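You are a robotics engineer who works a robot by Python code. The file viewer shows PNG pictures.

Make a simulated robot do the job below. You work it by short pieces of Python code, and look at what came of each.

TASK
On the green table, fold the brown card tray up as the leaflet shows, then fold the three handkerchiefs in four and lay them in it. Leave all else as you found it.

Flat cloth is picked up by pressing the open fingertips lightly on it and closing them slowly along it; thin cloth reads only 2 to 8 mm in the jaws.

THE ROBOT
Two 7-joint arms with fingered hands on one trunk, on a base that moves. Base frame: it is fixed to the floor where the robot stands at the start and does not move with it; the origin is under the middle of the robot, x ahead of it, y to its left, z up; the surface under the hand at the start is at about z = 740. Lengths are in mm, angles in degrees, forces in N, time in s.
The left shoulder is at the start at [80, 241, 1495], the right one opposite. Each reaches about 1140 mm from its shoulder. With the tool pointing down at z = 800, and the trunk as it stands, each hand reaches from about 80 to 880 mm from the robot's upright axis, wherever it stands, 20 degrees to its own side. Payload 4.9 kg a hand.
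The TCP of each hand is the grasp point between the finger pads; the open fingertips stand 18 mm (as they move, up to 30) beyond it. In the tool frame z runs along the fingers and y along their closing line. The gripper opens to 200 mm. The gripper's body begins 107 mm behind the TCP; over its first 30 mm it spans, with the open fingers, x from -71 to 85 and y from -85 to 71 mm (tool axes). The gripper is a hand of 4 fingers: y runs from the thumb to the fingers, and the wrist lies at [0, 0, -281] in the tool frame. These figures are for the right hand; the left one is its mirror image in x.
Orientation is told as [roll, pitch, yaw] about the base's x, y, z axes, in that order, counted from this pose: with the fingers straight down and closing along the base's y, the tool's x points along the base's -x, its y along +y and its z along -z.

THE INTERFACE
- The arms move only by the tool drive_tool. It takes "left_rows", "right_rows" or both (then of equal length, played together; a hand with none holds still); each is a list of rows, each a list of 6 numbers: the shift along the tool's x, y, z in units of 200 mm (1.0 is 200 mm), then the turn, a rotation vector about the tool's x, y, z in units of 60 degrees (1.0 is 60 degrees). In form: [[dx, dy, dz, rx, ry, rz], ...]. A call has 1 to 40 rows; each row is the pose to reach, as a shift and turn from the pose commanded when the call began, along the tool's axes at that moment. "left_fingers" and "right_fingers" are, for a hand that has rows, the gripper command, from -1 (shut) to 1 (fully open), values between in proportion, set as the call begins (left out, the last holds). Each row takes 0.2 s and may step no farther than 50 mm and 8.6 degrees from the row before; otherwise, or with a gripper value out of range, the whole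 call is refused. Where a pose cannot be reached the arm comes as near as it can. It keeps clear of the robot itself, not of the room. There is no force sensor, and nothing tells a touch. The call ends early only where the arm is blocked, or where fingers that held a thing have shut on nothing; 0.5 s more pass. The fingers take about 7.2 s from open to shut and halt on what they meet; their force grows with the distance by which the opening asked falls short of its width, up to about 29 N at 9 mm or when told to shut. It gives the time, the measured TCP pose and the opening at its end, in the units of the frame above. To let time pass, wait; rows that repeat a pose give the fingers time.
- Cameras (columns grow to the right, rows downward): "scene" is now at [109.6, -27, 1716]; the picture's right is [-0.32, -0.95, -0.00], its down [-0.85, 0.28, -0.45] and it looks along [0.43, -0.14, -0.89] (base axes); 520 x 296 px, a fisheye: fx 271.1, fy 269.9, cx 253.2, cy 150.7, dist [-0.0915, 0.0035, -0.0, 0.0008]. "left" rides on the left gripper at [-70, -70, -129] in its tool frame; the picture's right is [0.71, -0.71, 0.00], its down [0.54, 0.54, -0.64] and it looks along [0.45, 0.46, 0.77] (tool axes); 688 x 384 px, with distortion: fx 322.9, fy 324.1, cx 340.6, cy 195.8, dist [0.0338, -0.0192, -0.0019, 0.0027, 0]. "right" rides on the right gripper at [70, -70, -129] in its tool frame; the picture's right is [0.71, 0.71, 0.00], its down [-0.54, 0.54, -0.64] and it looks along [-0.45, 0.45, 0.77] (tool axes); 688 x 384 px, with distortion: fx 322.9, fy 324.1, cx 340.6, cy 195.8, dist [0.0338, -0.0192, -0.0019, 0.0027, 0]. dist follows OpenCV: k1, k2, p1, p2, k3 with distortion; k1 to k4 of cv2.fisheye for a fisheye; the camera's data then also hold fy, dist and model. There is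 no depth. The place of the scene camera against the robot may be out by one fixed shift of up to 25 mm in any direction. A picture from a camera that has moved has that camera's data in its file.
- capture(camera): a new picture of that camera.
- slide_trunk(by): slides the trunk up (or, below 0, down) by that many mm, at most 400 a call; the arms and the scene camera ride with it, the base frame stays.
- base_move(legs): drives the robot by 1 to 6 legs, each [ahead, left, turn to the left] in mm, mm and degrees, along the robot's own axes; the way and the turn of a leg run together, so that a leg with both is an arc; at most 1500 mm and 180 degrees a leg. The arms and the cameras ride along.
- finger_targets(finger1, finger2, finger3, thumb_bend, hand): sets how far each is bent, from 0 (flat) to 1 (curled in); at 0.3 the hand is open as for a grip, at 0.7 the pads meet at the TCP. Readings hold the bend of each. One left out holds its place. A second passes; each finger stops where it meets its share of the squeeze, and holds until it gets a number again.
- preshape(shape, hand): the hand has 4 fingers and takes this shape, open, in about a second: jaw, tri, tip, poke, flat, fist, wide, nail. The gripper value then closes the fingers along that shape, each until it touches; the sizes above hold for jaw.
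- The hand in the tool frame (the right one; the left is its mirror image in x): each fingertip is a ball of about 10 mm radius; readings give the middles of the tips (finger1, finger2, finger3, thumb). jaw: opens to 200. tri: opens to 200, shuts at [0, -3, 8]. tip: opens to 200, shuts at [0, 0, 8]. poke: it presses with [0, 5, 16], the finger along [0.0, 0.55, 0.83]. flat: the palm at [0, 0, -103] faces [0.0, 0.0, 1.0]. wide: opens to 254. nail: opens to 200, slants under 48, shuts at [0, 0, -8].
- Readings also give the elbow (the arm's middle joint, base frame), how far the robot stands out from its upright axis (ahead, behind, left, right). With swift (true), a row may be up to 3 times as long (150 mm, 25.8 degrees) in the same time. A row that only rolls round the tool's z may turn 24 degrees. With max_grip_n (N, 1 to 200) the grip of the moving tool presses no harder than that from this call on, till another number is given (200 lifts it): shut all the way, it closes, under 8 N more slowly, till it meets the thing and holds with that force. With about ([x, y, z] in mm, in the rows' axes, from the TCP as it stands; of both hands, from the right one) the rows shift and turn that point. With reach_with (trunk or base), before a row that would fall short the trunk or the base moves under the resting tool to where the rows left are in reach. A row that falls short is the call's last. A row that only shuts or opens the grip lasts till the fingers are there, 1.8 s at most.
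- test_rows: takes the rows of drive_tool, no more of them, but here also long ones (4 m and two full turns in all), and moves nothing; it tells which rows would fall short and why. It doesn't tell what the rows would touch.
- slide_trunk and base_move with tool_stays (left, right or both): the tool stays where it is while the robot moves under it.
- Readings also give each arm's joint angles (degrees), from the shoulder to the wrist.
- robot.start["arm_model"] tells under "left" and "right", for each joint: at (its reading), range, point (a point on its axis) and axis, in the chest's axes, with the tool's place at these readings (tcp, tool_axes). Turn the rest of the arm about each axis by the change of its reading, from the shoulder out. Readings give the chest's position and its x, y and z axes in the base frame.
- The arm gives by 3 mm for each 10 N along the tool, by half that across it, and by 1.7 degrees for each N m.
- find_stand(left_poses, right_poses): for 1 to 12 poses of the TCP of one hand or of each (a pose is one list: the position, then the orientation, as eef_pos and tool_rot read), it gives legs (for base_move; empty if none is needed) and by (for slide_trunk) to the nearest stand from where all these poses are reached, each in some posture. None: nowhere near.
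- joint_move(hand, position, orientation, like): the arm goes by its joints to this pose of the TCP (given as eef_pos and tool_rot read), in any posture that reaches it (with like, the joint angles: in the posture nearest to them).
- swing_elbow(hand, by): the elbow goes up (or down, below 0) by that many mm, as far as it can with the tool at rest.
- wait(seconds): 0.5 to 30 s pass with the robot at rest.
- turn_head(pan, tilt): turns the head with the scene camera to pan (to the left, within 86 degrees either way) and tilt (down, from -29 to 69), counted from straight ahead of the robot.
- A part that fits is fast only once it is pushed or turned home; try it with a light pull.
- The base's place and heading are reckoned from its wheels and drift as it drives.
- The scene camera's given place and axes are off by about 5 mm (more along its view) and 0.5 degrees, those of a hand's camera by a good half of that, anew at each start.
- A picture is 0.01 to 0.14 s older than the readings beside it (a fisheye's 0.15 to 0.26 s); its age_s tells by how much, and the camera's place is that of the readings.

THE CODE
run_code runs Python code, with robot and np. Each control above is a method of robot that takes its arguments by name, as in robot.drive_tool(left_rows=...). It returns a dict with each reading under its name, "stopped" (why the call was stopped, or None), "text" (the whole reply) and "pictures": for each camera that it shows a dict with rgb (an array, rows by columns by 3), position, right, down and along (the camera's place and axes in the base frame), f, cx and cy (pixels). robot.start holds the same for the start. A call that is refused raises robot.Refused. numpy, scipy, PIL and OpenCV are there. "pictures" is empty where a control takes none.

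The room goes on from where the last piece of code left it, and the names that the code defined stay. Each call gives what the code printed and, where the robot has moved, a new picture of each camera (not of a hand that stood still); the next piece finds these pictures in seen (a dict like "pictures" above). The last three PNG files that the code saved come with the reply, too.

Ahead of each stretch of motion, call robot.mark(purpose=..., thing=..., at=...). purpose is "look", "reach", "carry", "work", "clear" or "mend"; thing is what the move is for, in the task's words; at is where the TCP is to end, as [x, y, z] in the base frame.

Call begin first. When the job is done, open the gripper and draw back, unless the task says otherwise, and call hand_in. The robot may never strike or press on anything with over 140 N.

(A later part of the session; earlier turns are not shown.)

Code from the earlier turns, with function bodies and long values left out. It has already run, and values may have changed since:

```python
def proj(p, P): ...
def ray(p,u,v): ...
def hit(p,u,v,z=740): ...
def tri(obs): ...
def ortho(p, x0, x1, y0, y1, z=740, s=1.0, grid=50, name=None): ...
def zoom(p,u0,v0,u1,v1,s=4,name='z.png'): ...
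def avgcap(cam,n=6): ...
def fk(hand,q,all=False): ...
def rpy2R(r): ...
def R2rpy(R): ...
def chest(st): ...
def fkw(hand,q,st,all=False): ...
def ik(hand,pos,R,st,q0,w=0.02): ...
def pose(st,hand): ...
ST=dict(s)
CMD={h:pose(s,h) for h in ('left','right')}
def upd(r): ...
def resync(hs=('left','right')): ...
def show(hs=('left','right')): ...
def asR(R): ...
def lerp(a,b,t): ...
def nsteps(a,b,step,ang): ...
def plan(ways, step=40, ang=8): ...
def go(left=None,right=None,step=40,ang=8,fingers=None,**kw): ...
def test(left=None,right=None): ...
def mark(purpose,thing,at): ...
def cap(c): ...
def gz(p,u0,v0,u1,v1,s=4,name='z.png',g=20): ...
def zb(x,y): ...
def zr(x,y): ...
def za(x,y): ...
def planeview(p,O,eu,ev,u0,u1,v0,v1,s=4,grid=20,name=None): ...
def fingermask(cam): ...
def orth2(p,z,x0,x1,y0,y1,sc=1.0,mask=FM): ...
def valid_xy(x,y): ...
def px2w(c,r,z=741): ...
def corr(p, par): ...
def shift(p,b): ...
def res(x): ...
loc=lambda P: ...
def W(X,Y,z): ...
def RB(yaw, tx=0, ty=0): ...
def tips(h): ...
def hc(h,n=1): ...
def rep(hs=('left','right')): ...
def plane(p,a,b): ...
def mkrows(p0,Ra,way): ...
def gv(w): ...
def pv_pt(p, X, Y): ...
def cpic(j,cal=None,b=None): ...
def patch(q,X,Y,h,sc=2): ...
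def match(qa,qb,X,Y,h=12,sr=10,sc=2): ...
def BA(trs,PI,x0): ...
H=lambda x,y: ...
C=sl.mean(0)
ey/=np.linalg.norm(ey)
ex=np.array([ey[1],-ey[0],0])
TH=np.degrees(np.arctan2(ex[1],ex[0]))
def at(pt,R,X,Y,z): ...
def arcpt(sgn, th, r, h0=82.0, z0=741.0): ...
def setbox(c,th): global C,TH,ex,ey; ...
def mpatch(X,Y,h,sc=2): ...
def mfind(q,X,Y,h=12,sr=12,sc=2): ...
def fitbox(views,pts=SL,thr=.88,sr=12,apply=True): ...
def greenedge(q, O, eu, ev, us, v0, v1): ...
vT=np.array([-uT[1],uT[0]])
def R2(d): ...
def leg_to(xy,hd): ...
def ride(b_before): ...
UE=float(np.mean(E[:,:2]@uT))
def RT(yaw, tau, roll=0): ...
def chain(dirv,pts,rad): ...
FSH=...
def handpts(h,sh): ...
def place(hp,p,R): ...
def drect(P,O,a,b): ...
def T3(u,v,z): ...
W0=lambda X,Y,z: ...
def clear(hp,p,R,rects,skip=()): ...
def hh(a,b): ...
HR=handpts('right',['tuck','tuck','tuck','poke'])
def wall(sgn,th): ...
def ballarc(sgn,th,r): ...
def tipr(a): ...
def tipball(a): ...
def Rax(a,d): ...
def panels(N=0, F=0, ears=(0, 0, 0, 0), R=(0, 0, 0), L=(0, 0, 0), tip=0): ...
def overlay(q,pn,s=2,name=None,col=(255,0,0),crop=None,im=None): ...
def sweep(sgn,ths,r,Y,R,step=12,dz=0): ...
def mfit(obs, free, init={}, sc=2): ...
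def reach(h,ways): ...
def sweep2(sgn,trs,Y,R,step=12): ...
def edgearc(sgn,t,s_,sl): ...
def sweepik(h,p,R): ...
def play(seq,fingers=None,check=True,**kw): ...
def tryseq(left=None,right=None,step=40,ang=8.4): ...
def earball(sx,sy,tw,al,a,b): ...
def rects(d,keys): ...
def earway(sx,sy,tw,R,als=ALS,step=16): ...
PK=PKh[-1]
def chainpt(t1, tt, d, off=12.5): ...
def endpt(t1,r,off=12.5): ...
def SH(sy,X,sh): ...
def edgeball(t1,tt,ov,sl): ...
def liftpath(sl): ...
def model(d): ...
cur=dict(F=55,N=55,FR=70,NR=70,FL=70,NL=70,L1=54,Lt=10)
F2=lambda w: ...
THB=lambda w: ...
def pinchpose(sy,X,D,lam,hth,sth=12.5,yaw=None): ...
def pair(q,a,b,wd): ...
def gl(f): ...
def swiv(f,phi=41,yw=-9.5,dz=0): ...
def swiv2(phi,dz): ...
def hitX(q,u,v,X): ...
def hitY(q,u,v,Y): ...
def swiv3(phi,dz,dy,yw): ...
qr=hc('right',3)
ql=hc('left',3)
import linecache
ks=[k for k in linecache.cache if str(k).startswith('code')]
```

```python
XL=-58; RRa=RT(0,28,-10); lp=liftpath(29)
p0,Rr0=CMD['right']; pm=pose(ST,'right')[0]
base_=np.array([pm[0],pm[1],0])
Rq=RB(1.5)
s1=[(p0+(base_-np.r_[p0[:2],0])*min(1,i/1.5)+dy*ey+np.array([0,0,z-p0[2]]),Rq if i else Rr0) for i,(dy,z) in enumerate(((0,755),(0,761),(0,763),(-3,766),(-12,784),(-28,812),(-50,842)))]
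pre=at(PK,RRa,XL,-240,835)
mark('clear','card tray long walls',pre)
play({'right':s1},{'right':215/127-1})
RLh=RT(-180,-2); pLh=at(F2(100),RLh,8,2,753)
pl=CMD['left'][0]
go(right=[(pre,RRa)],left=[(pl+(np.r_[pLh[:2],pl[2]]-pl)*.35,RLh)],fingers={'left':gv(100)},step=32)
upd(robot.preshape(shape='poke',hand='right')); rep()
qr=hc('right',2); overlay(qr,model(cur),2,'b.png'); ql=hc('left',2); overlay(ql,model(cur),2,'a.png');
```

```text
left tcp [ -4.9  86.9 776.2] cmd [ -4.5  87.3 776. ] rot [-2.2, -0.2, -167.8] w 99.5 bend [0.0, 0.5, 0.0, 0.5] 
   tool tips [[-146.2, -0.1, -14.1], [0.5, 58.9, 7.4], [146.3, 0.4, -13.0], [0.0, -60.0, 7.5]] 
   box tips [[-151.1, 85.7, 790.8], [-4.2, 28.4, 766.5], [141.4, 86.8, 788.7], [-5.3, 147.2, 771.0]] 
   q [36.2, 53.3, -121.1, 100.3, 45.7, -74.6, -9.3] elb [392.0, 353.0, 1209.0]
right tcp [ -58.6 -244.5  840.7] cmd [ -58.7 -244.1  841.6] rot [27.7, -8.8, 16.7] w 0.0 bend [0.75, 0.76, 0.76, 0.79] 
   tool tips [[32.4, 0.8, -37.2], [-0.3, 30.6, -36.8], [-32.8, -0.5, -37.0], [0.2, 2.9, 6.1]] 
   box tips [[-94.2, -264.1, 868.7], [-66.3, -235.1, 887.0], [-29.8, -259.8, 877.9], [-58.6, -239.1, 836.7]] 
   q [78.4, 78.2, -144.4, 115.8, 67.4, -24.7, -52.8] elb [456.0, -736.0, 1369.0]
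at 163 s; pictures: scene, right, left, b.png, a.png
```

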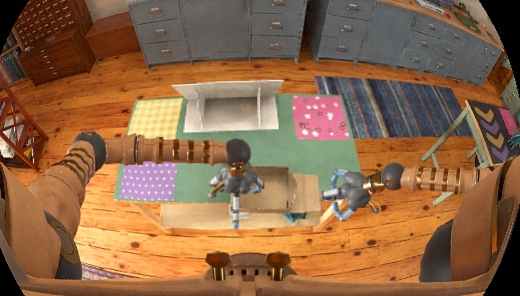

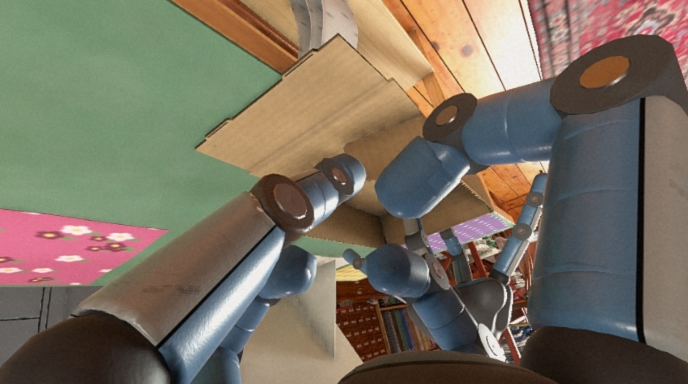

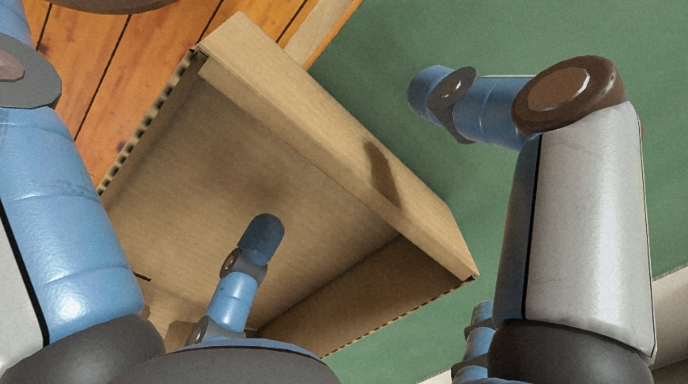

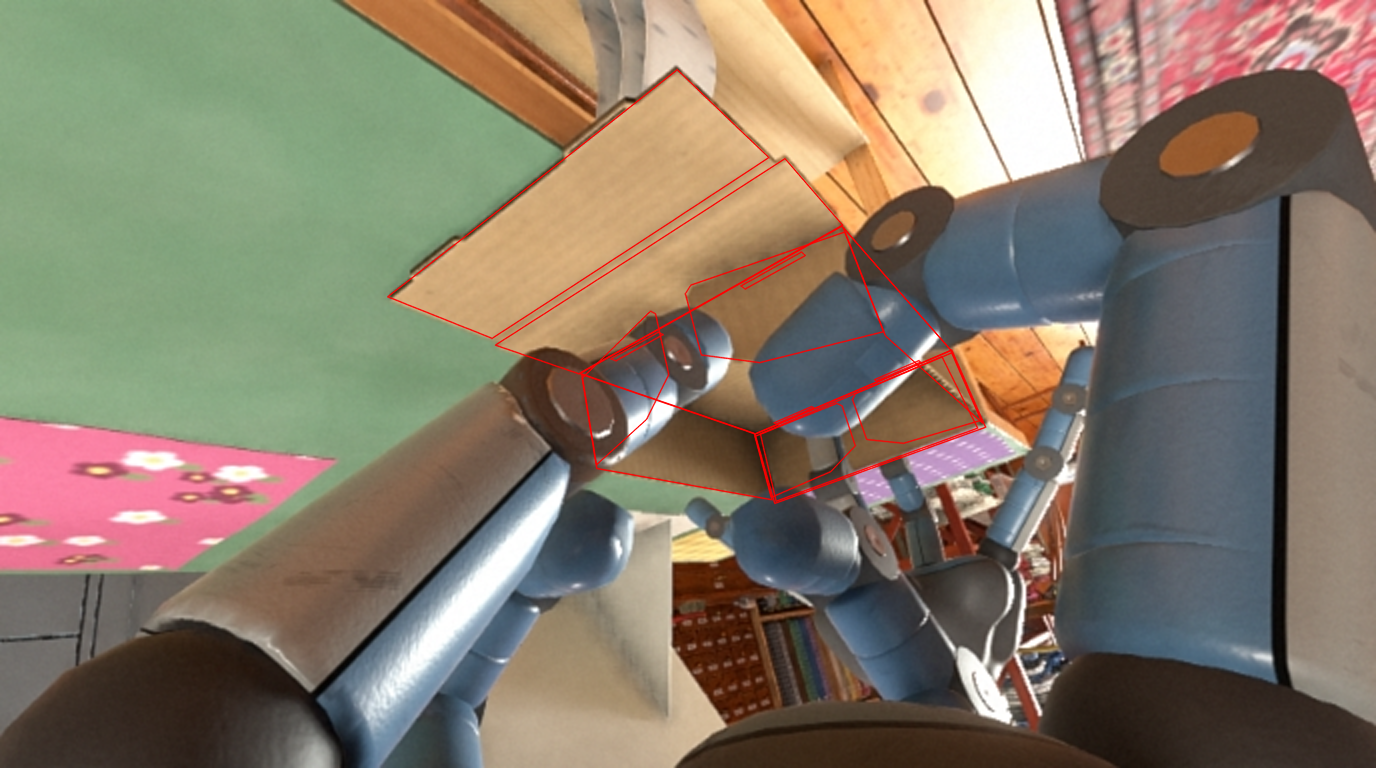

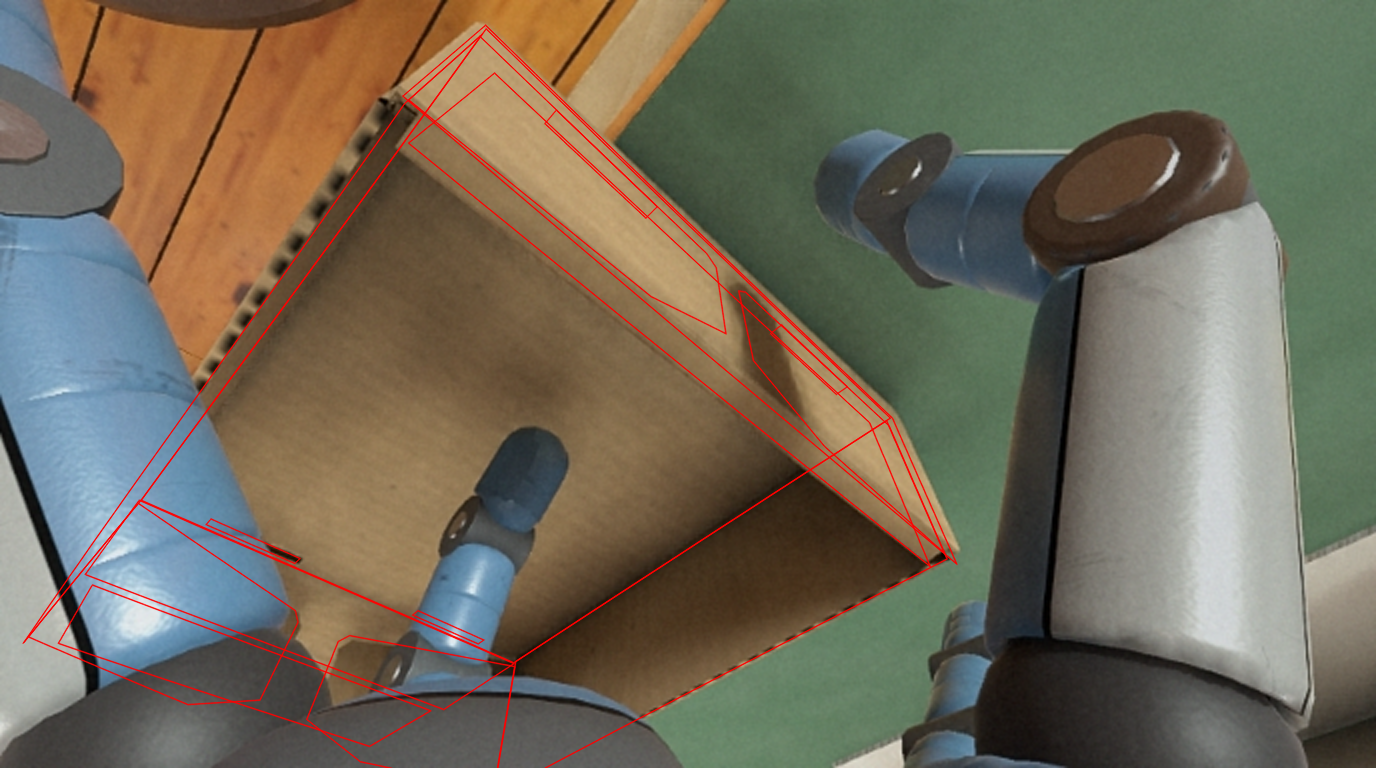

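```python
PKr=np.array([0.2,2.2,6.8])
Rw=[(at(PKr,RRa,XL,-247,762),RRa,30),(at(PKr,RRa,XL,-245,726),RRa,20),(at(PKr,RRa,*SH(-1,XL,lp[0][1]-[0,3])),RRa,15)]
Lw=[(pLh+[0,0,4],RLh),(pLh-[0,0,3],RLh),(pLh-[0,0,7],RLh)]
mark('reach','brown card tray, right end wall',Rw[-1][0])
go(left=Lw,right=Rw)
Rw=[(at(PKr,RRa,*SH(-1,XL,sh)),RRa,13) for _,sh in lp[1:5]]
mark('work','brown card tray, right end wall',Rw[-1][0])
go(right=Rw); rep()
st={**cur,'R1':55,'Rt':20}
ql=hc('left',2); qr=hc('right',2)
overlay(qr,model(st),2,'b.png'); overlay(ql,model(st),2,'a.png');
```

```text
left tcp [  8.3  61.2 762.5] cmd [  8.   61.7 756.1] rot [-0.7, -0.1, -167.7] w 98.8 bend [0.0, 0.51, 0.0, 0.5] 
   tool tips [[-146.2, -0.1, -14.1], [-0.2, 58.4, 8.8], [146.3, 0.4, -13.0], [0.0, -60.0, 7.5]] 
   box tips [[-137.8, 60.0, 776.9], [8.5, 2.9, 753.0], [154.7, 61.6, 775.2], [7.9, 121.2, 755.7]] 
   q [32.8, 51.4, -118.4, 95.6, 46.1, -72.6, -10.8] elb [401.0, 331.0, 1199.0]
right tcp [ -57.9 -172.   831.6] cmd [ -58.1 -171.3  831.5] rot [27.6, -8.8, 16.6] w 0.0 bend [0.75, 0.75, 0.75, 0.81] 
   tool tips [[33.1, 0.2, -39.5], [0.4, 34.3, -39.2], [-34.6, -0.2, -38.4], [0.8, 2.0, 5.9]] 
   box tips [[-94.4, -193.2, 861.2], [-67.1, -160.5, 881.6], [-27.6, -187.5, 870.4], [-58.4, -167.5, 827.2]] 
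   q [86.7, 62.6, -137.5, 117.4, 56.8, -42.8, -52.1] elb [389.0, -715.0, 1260.0]
at 168 s; pictures: scene, right, left, b.png, a.png
```

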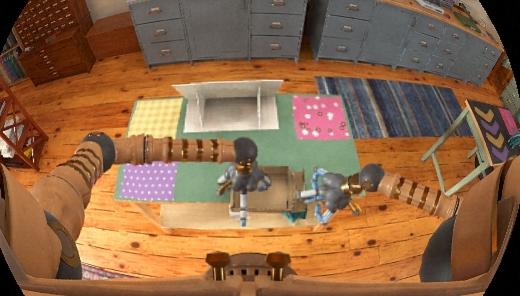

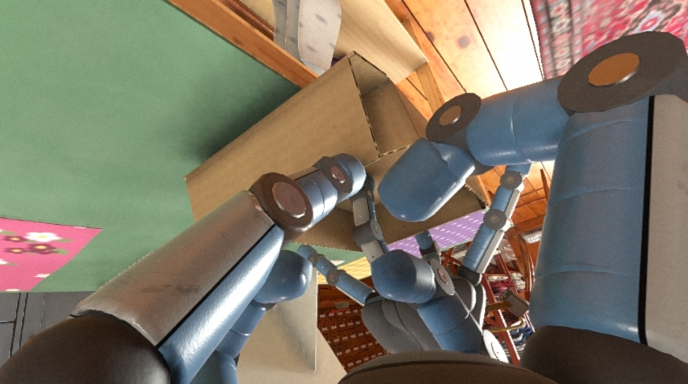

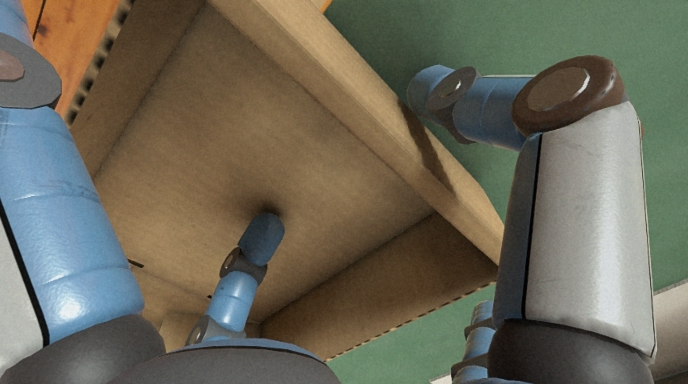

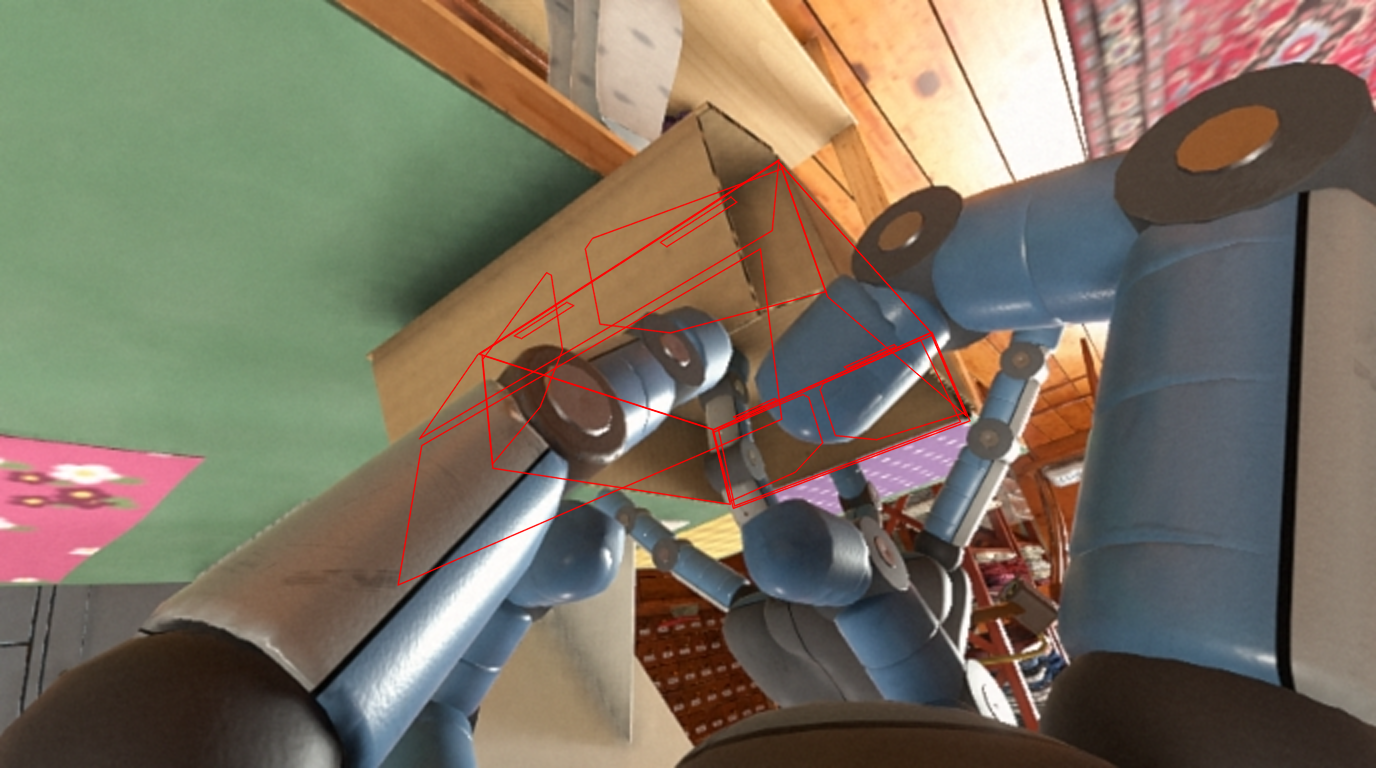

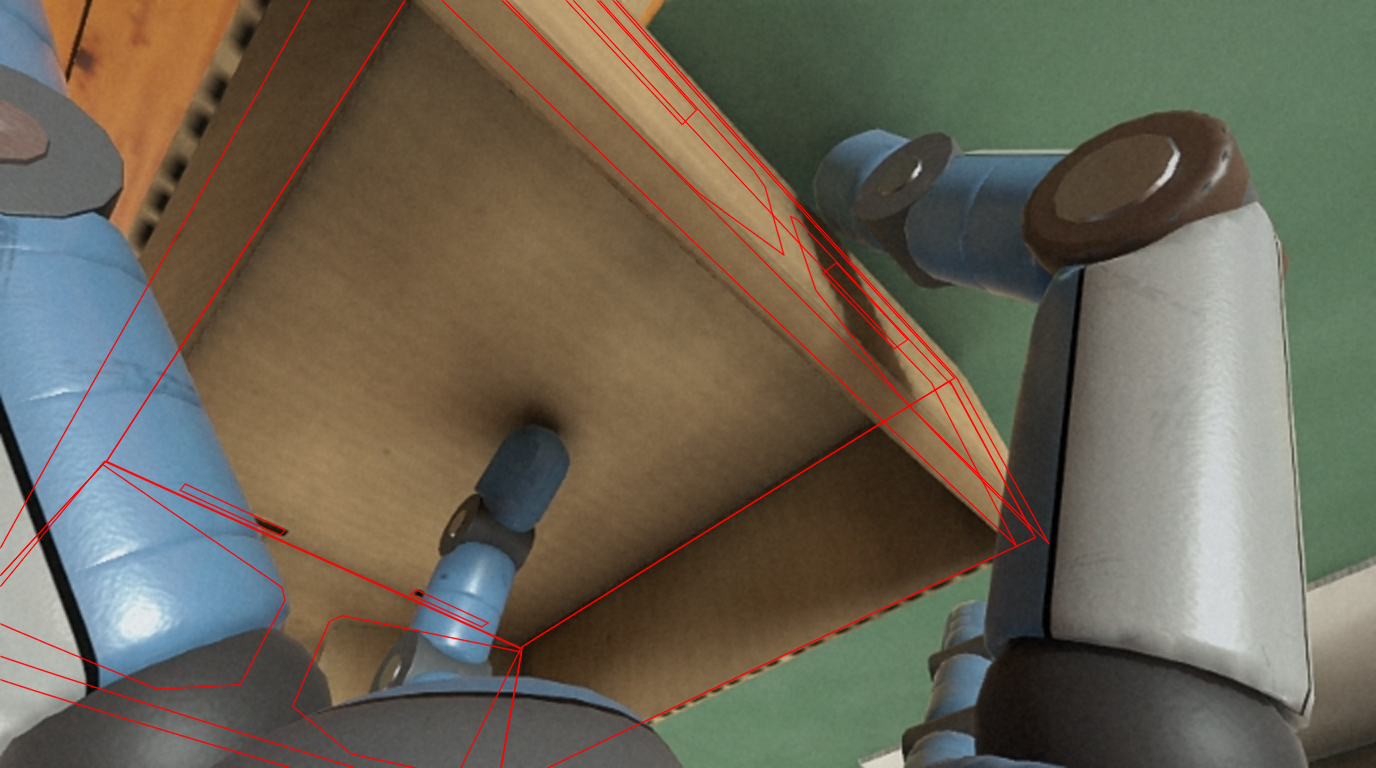

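```python
gz(qr,310,30,450,180,7,'a.png')
d=mfit([(qr,('Re',3),(712,104)),(qr,('Ri',0),(698,110)),(qr,('Ri',1),(370,355)),(qr,('Ri',3),(760,318)),(qr,('Re',0),(780,162))],['R1','Rt','tx'],{**cur,'R1':10,'Rt':80})
overlay(qr,model(d),2,'b.png'); gz(ql,100,220,300,384,5,'c.png')
```

```text
{'F': 89.0, 'N': 90.0, 'FR': 70.0, 'NR': 70.0, 'FL': 90.0, 'NL': 90.0, 'L1': 90.0, 'Lt': 180.0, 'R1': 16.6, 'Rt': 89.5, 'tx': -0.3} res 2.3
at 168 s; pictures: a.png, b.png, c.png
```

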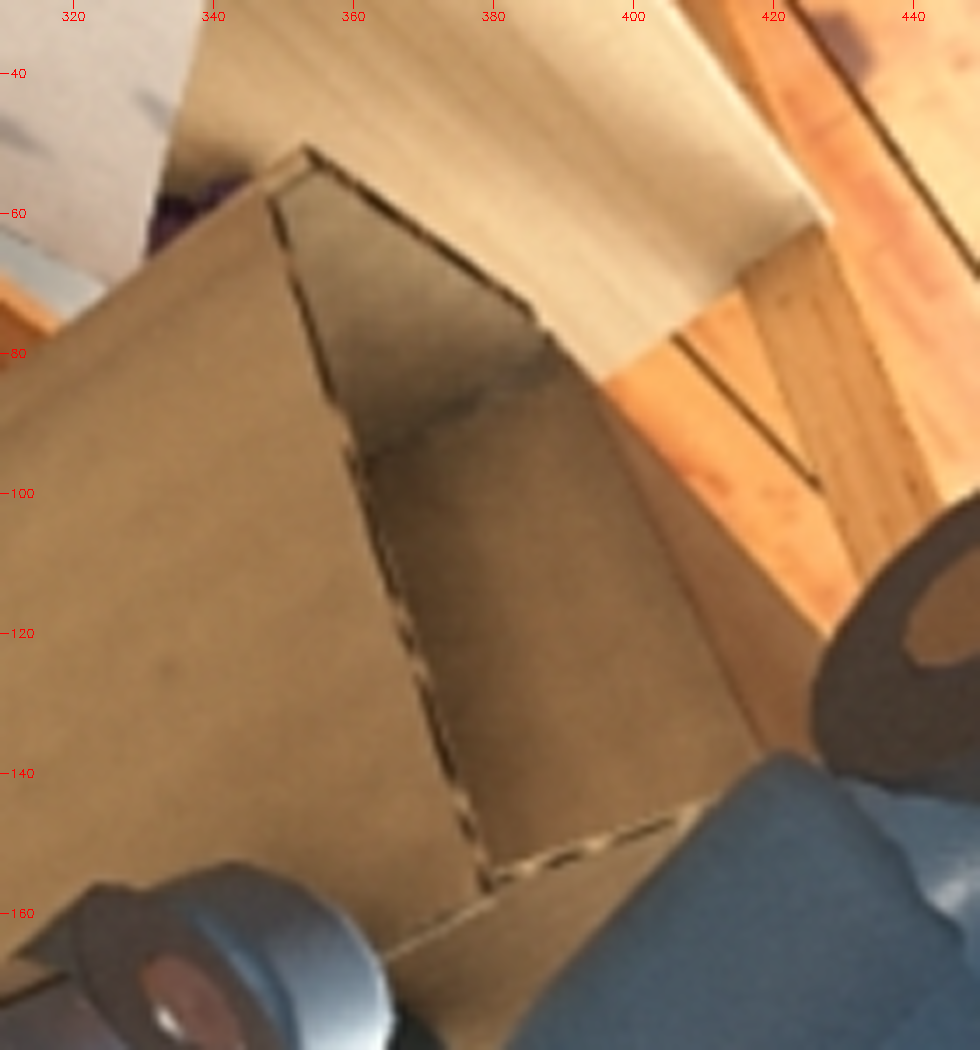

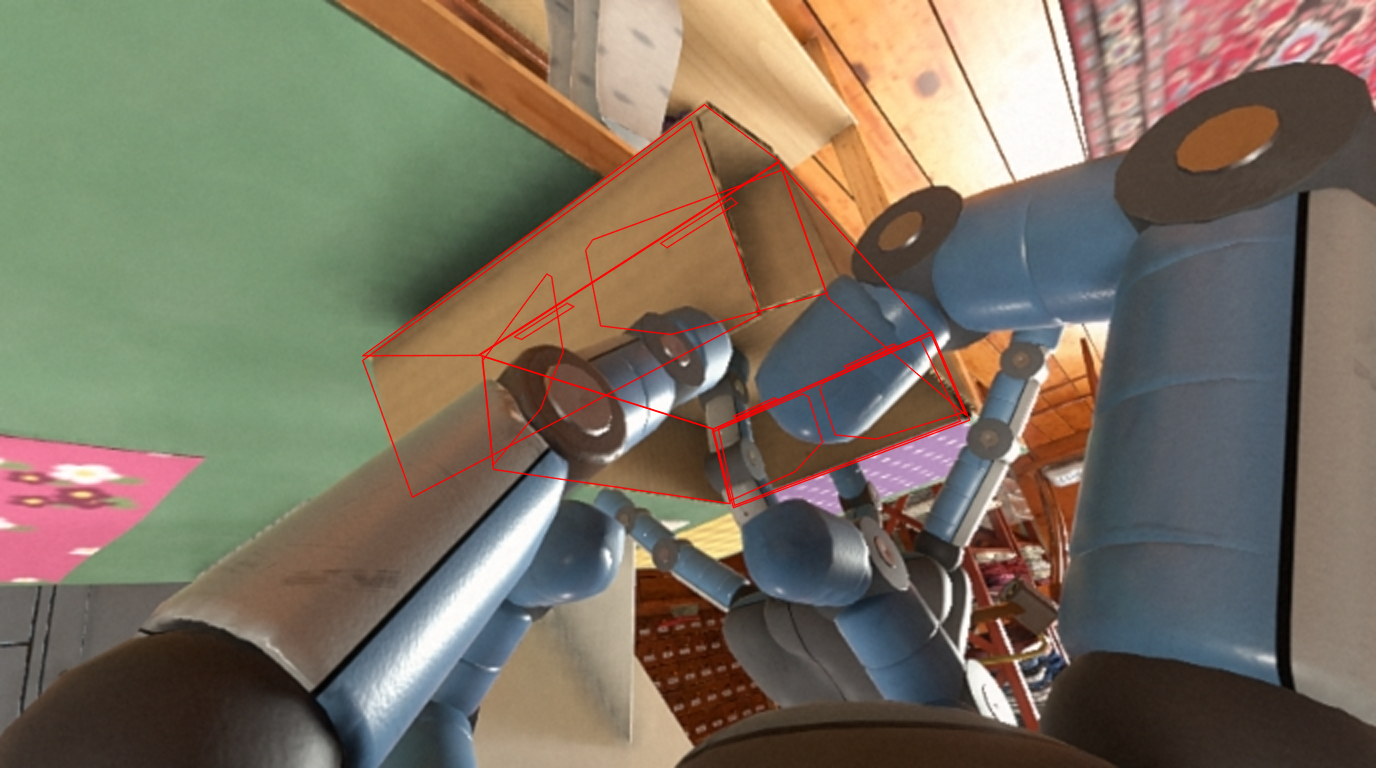

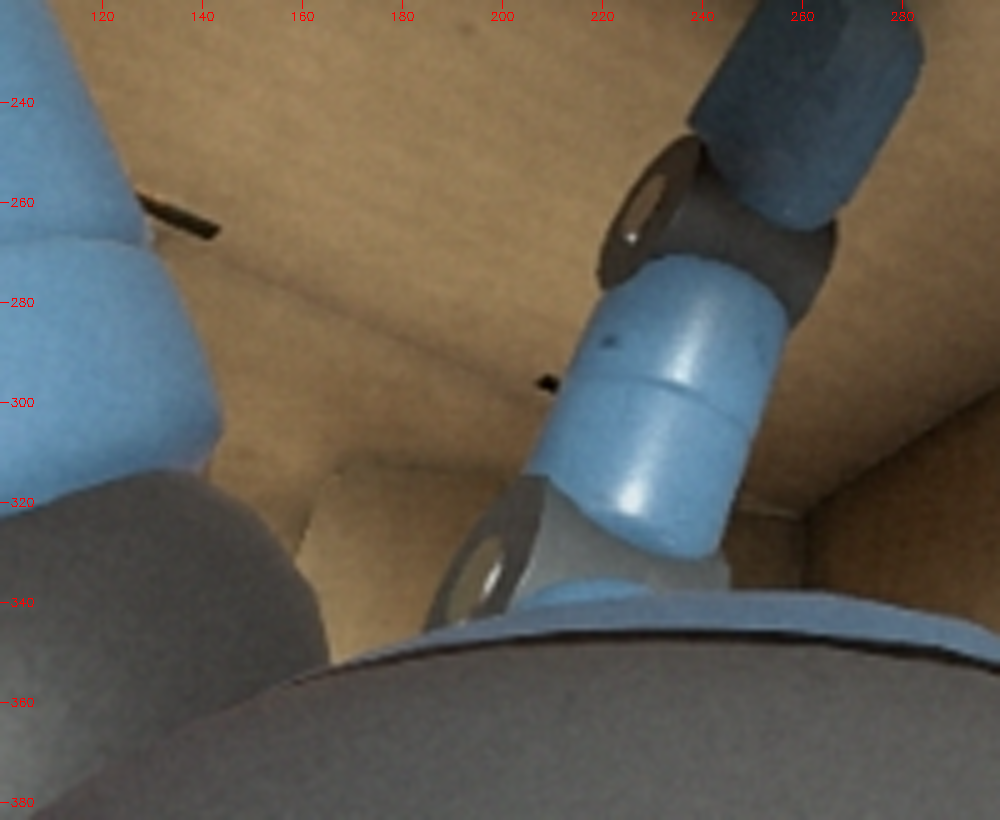

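```python
RJ=lambda l: RB(-45,l,0)
OUTP=lambda w: np.array([-(w/2+10)/2,-(w/2+10)/2,8.]); INP=lambda w: np.array([(w/2+10)/2,(w/2+10)/2,8.])
def jp(sh,l,w=56,X=0,pt=OUTP): return at(pt(w),RJ(l),*SH(-1,X,sh)),RJ(l)
stg=(W(*SH(-1,0,(140,135))),RJ(30))
w1=[(at(PKr,RRa,*SH(-1,XL,(92,98))),RRa,20),stg]
STR=[((125,60),30),((76,9),30),((74,17),19.5),((70.3,26.3),10),((64.6,38),2),((55,39),18),((44,39),32),((31,45),30),((20,48),27),((13.5,50),25)]
print(tryseq(right=w1+[jp(*x) for x in STR[:5]],step=50)); print(reach('right',w1+[jp(*x) for x in STR]))
FSH['j56']=[(55,-110),(66,-50),(44,-17),(38,8)]; FSH['t100']=[(55,-110),(76,-52),(66,-16),(60,8)]
hl=place(handpts('left',['flat','t100','flat','t100']),*pose(ST,'left')); HJ=handpts('right',['j56']*4)
print([hh(place(HJ,*jp(*x)),hl) for x in STR[3:]])
mark('mend','brown card tray, right ears',stg[0])
go(right=w1)
upd(robot.preshape(shape='jaw',hand='right')); rep(['right'])
qr=hc('right',2); overlay(qr,model({**cur,'R1':8,'Rt':45}),2,'b.png');
```

```text
every row is in reach
every row is in reach
[(np.float64(82.3), np.str_('f2'), np.str_('f2')), (np.float64(69.8), np.str_('f2'), np.str_('f2')), (np.float64(74.7), np.str_('f2'), np.str_('f2')), (np.float64(68.3), np.str_('f2'), np.str_('f2')), (np.float64(54.6), np.str_('f2'), np.str_('f2')), (np.float64(42.6), np.str_('f2'), np.str_('f2')), (np.float64(35.6), np.str_('f2'), np.str_('f2'))]
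right tcp [  -0.4 -247.6  877.4] cmd [   0. -247.  878.] rot [22.6, 20.8, -29.0] w 193.3 bend [0.3, 0.3, 0.3, 0.31] 
   tool tips [[109.5, -0.5, 9.4], [0.5, 109.1, 9.1], [-108.7, -0.5, 8.8], [-0.1, -107.2, 9.6]] 
   box tips [[-78.1, -176.1, 908.0], [76.5, -176.3, 908.9], [76.1, -310.0, 831.0], [-76.1, -308.0, 830.6]] 
   q [88.1, 63.3, -123.5, 110.1, 80.0, -55.6, -19.9] elb [388.0, -722.0, 1273.0]
at 171 s; pictures: scene, right, b.png
```

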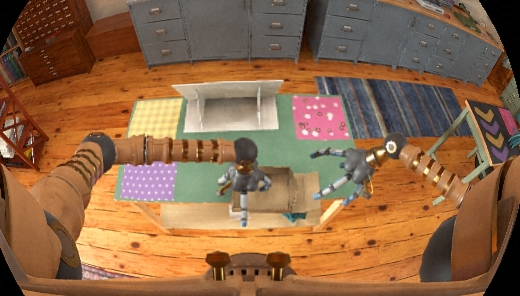

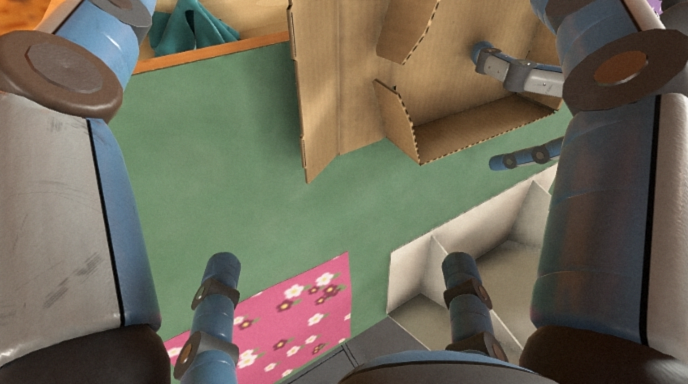

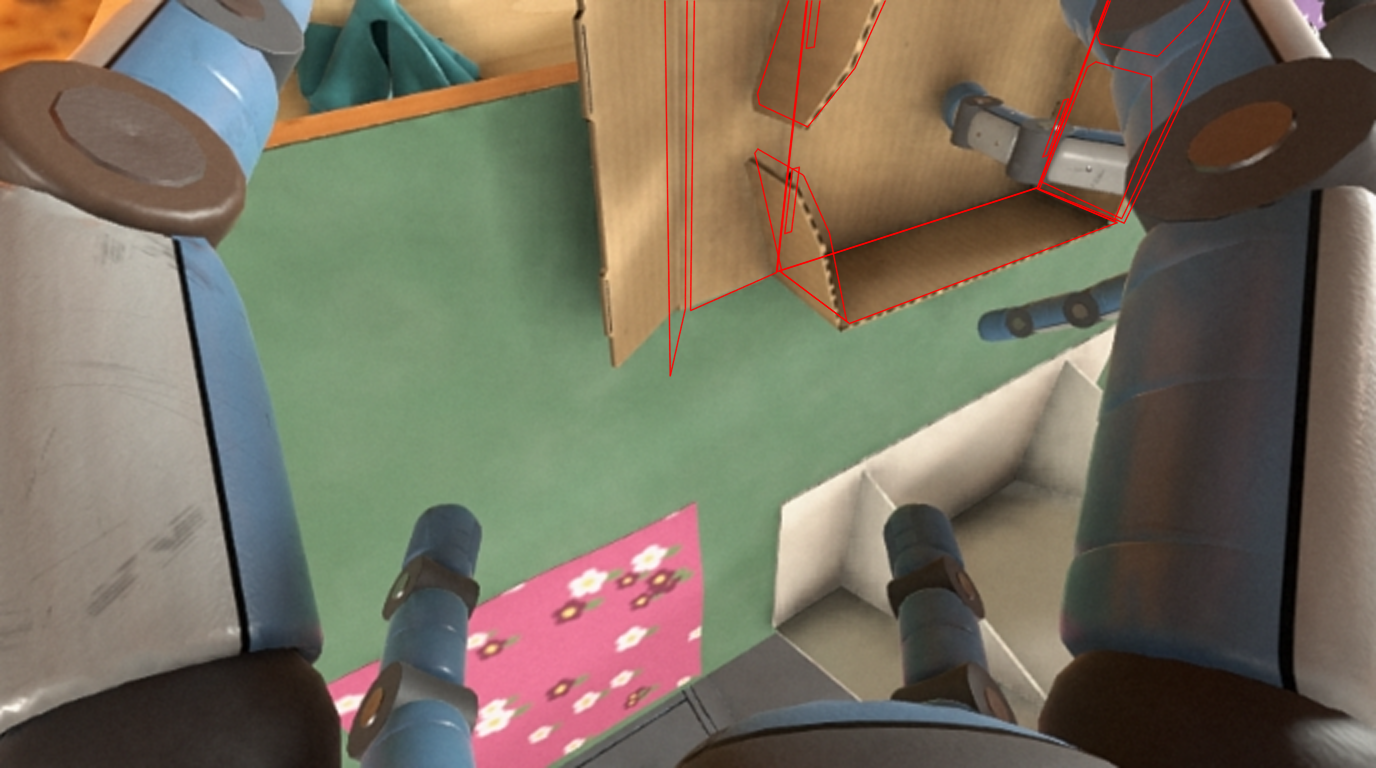

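```python
qr=hc('right',4); gz(qr,280,0,440,190,6,'a.png')
d=mfit([(qr,('Ri',2),(616,366)),(qr,('Re',2),(683,312)),(qr,('Ri',2,3),(590,120)),(qr,('Re',1),(778,272)),(qr,('F',2-1,2),(950,290)),(qr,('FR',5),(752,160)),(qr,('FR',1),(840,325)),(qr,('NR',3),(807,127)),(qr,('NR',4),(757,108))],['R1','Rt','F','FR','NR'],{**cur,'R1':5,'Rt':30})
overlay(qr,model(d),2,'b.png');
```

```text
{'F': 85.9, 'N': 90.0, 'FR': 67.1, 'NR': 69.8, 'FL': 90.0, 'NL': 90.0, 'L1': 90.0, 'Lt': 180.0, 'R1': 6.8, 'Rt': 22.0} res 2.3
at 171 s; pictures: a.png, b.png
```

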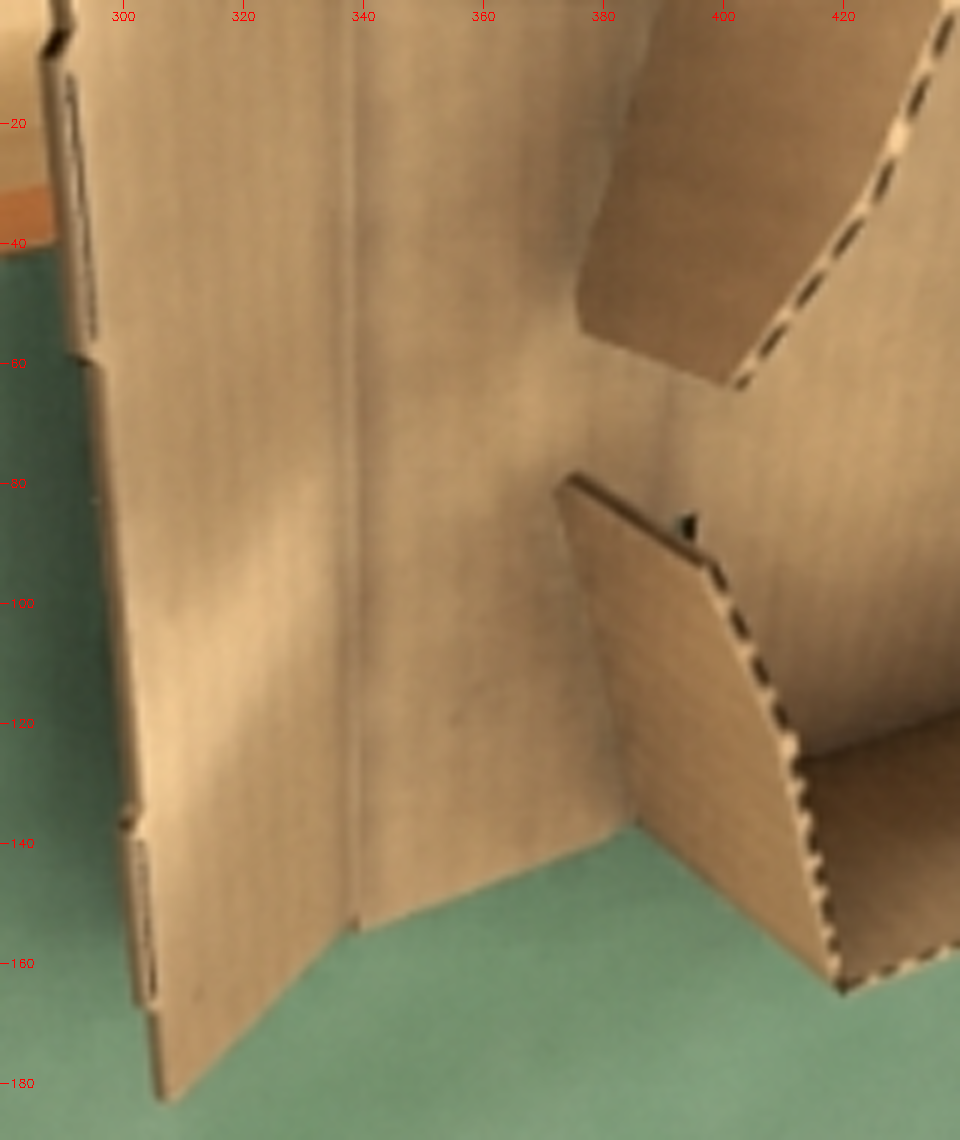

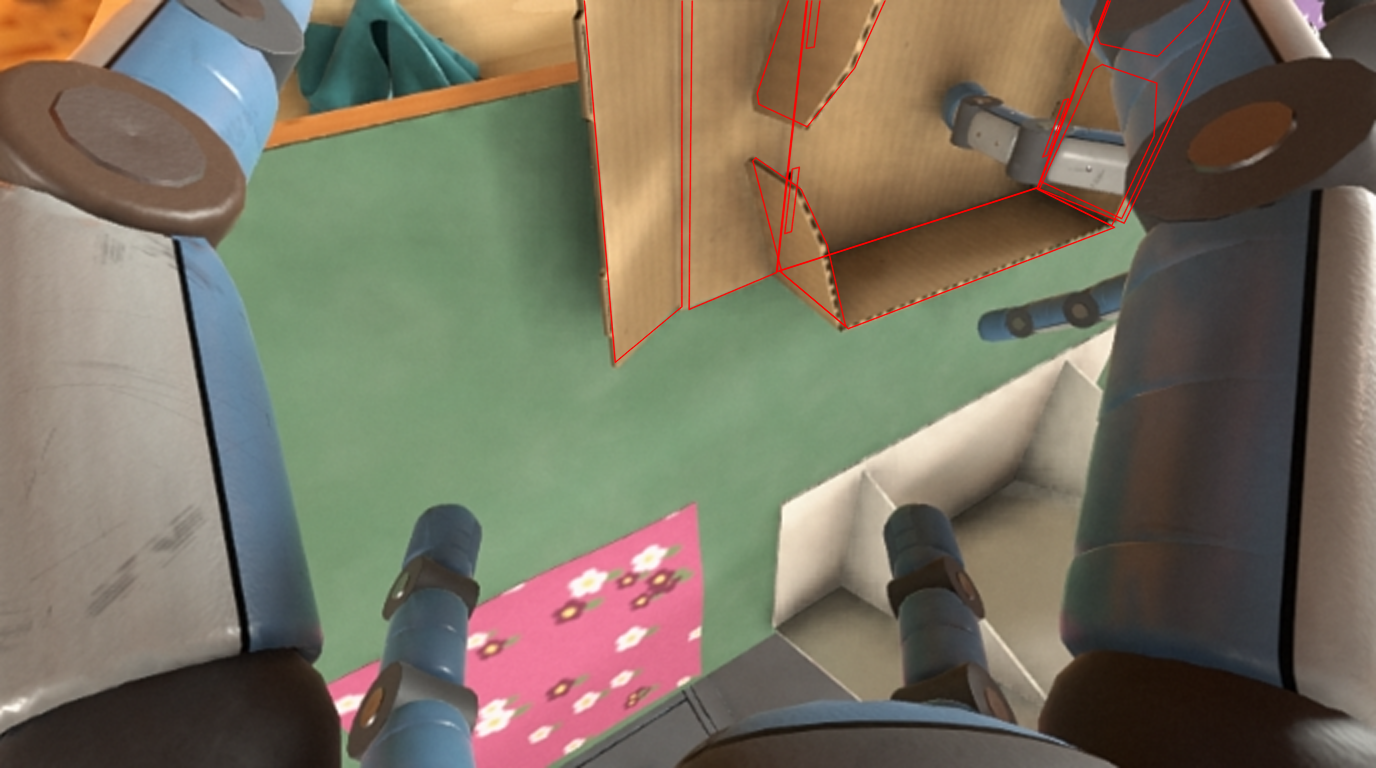

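```python
a_=CMD['right']; b_=jp((158,30),40)
sq=[lerp(a_,b_,(i+1)/25) for i in range(25)]
mark('reach','brown card tray, right ears and end wall',jp((76,11),28)[0])
play({'right':sq},{'right':gv(56)})
ways=[jp((132,13),40)+(16,),jp((105,10),39)+(14,),jp((87,10),34)+(10,),jp((76,11),28)+(8,)]
go(right=ways); rep(['right'])
qr=hc('right',2); overlay(qr,model({**cur,'F':86,'R1':16,'Rt':28}),2,'b.png');
```

```text
right tcp [   0.  -163.6  773. ] cmd [  -0.  -163.   773.7] rot [20.6, 19.4, -29.7] w 56.9 bend [0.59, 0.59, 0.59, 0.59] 
   tool tips [[37.6, 0.1, 7.8], [0.2, 36.8, 7.6], [-37.8, -0.2, 8.0], [-0.5, -37.7, 8.1]] 
   box tips [[-26.4, -136.3, 778.6], [26.0, -137.0, 778.6], [26.6, -183.6, 753.3], [-26.3, -183.5, 753.2]] 
   q [80.1, 52.6, -128.0, 100.8, 67.4, -50.6, -13.0] elb [416.0, -655.0, 1202.0]
at 179 s; pictures: scene, right, left, b.png
```

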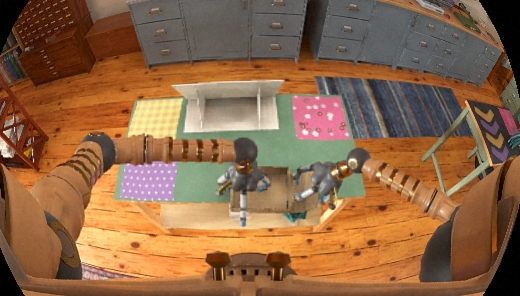

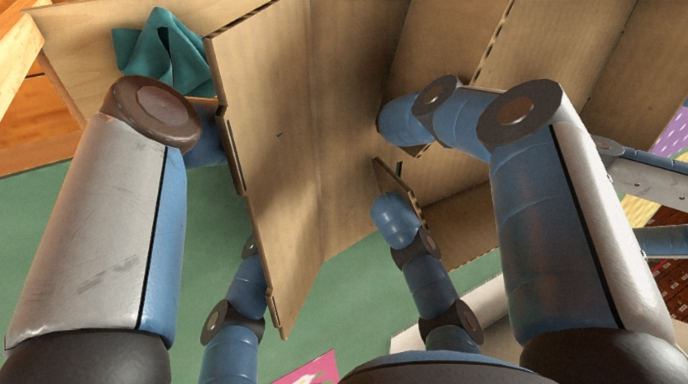

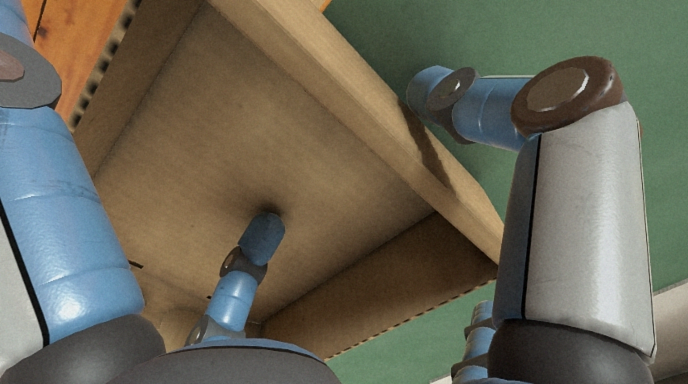

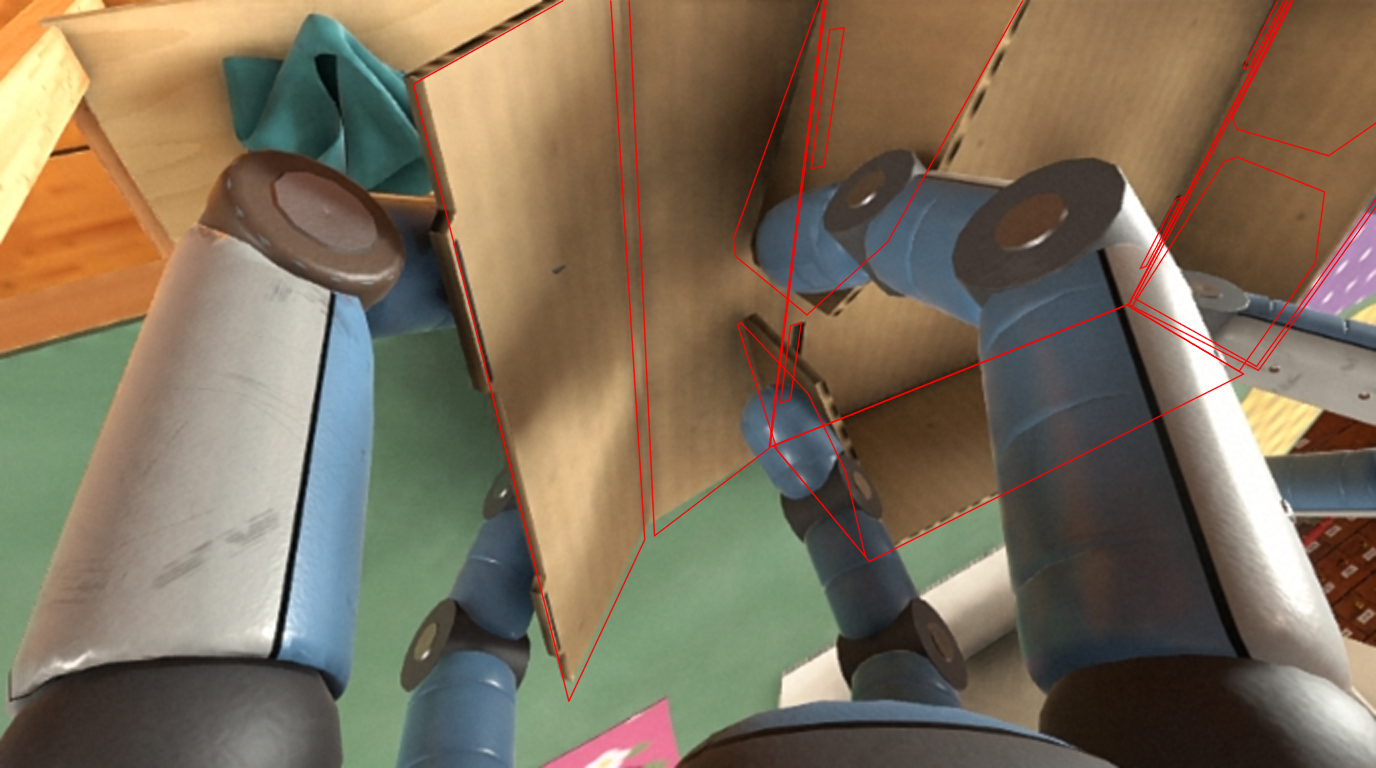

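```python
ways=[jp((74,13),23)+(6,),jp((72,17),17)+(6,),jp((69,25),10)+(6,),jp((64,35),3)+(7,),jp((56,38),12)+(7,)]
mark('work','brown card tray, right ears and end wall',ways[-1][0])
go(right=ways); rep()
qr=hc('right',2); overlay(qr,model({**cur,'F':86,'R1':43,'Rt':28,'FR':88,'NR':88}),2,'b.png');
```

```text
left tcp [  8.6  61.3 762.9] cmd [  8.   61.7 756.1] rot [-0.5, -0.1, -167.8] w 101.2 bend [0.0, 0.49, 0.0, 0.5] 
   tool tips [[-146.2, -0.1, -14.1], [0.3, 61.9, 9.6], [146.3, 0.4, -13.0], [0.1, -58.5, 8.2]] 
   box tips [[-137.6, 60.5, 777.3], [9.2, -0.5, 752.8], [154.9, 61.6, 775.6], [8.3, 119.9, 755.2]] 
   q [33.0, 51.4, -118.5, 95.6, 46.2, -72.3, -11.0] elb [400.0, 331.0, 1200.0]
right tcp [  -0.2 -140.8  794.1] cmd [   0.  -138.4  794.4] rot [8.6, 8.3, -32.5] w 56.0 bend [0.59, 0.59, 0.59, 0.59] 
   tool tips [[36.8, 0.2, 8.7], [0.4, 38.1, 6.9], [-37.8, -0.2, 8.0], [-0.5, -37.7, 8.1]] 
   box tips [[-26.0, -113.4, 790.9], [26.5, -112.8, 793.0], [26.4, -165.5, 780.8], [-26.5, -165.6, 780.5]] 
   q [71.1, 51.8, -125.7, 108.5, 47.7, -66.1, 10.7] elb [460.0, -623.0, 1199.0]
at 181 s; pictures: scene, right, b.png
```

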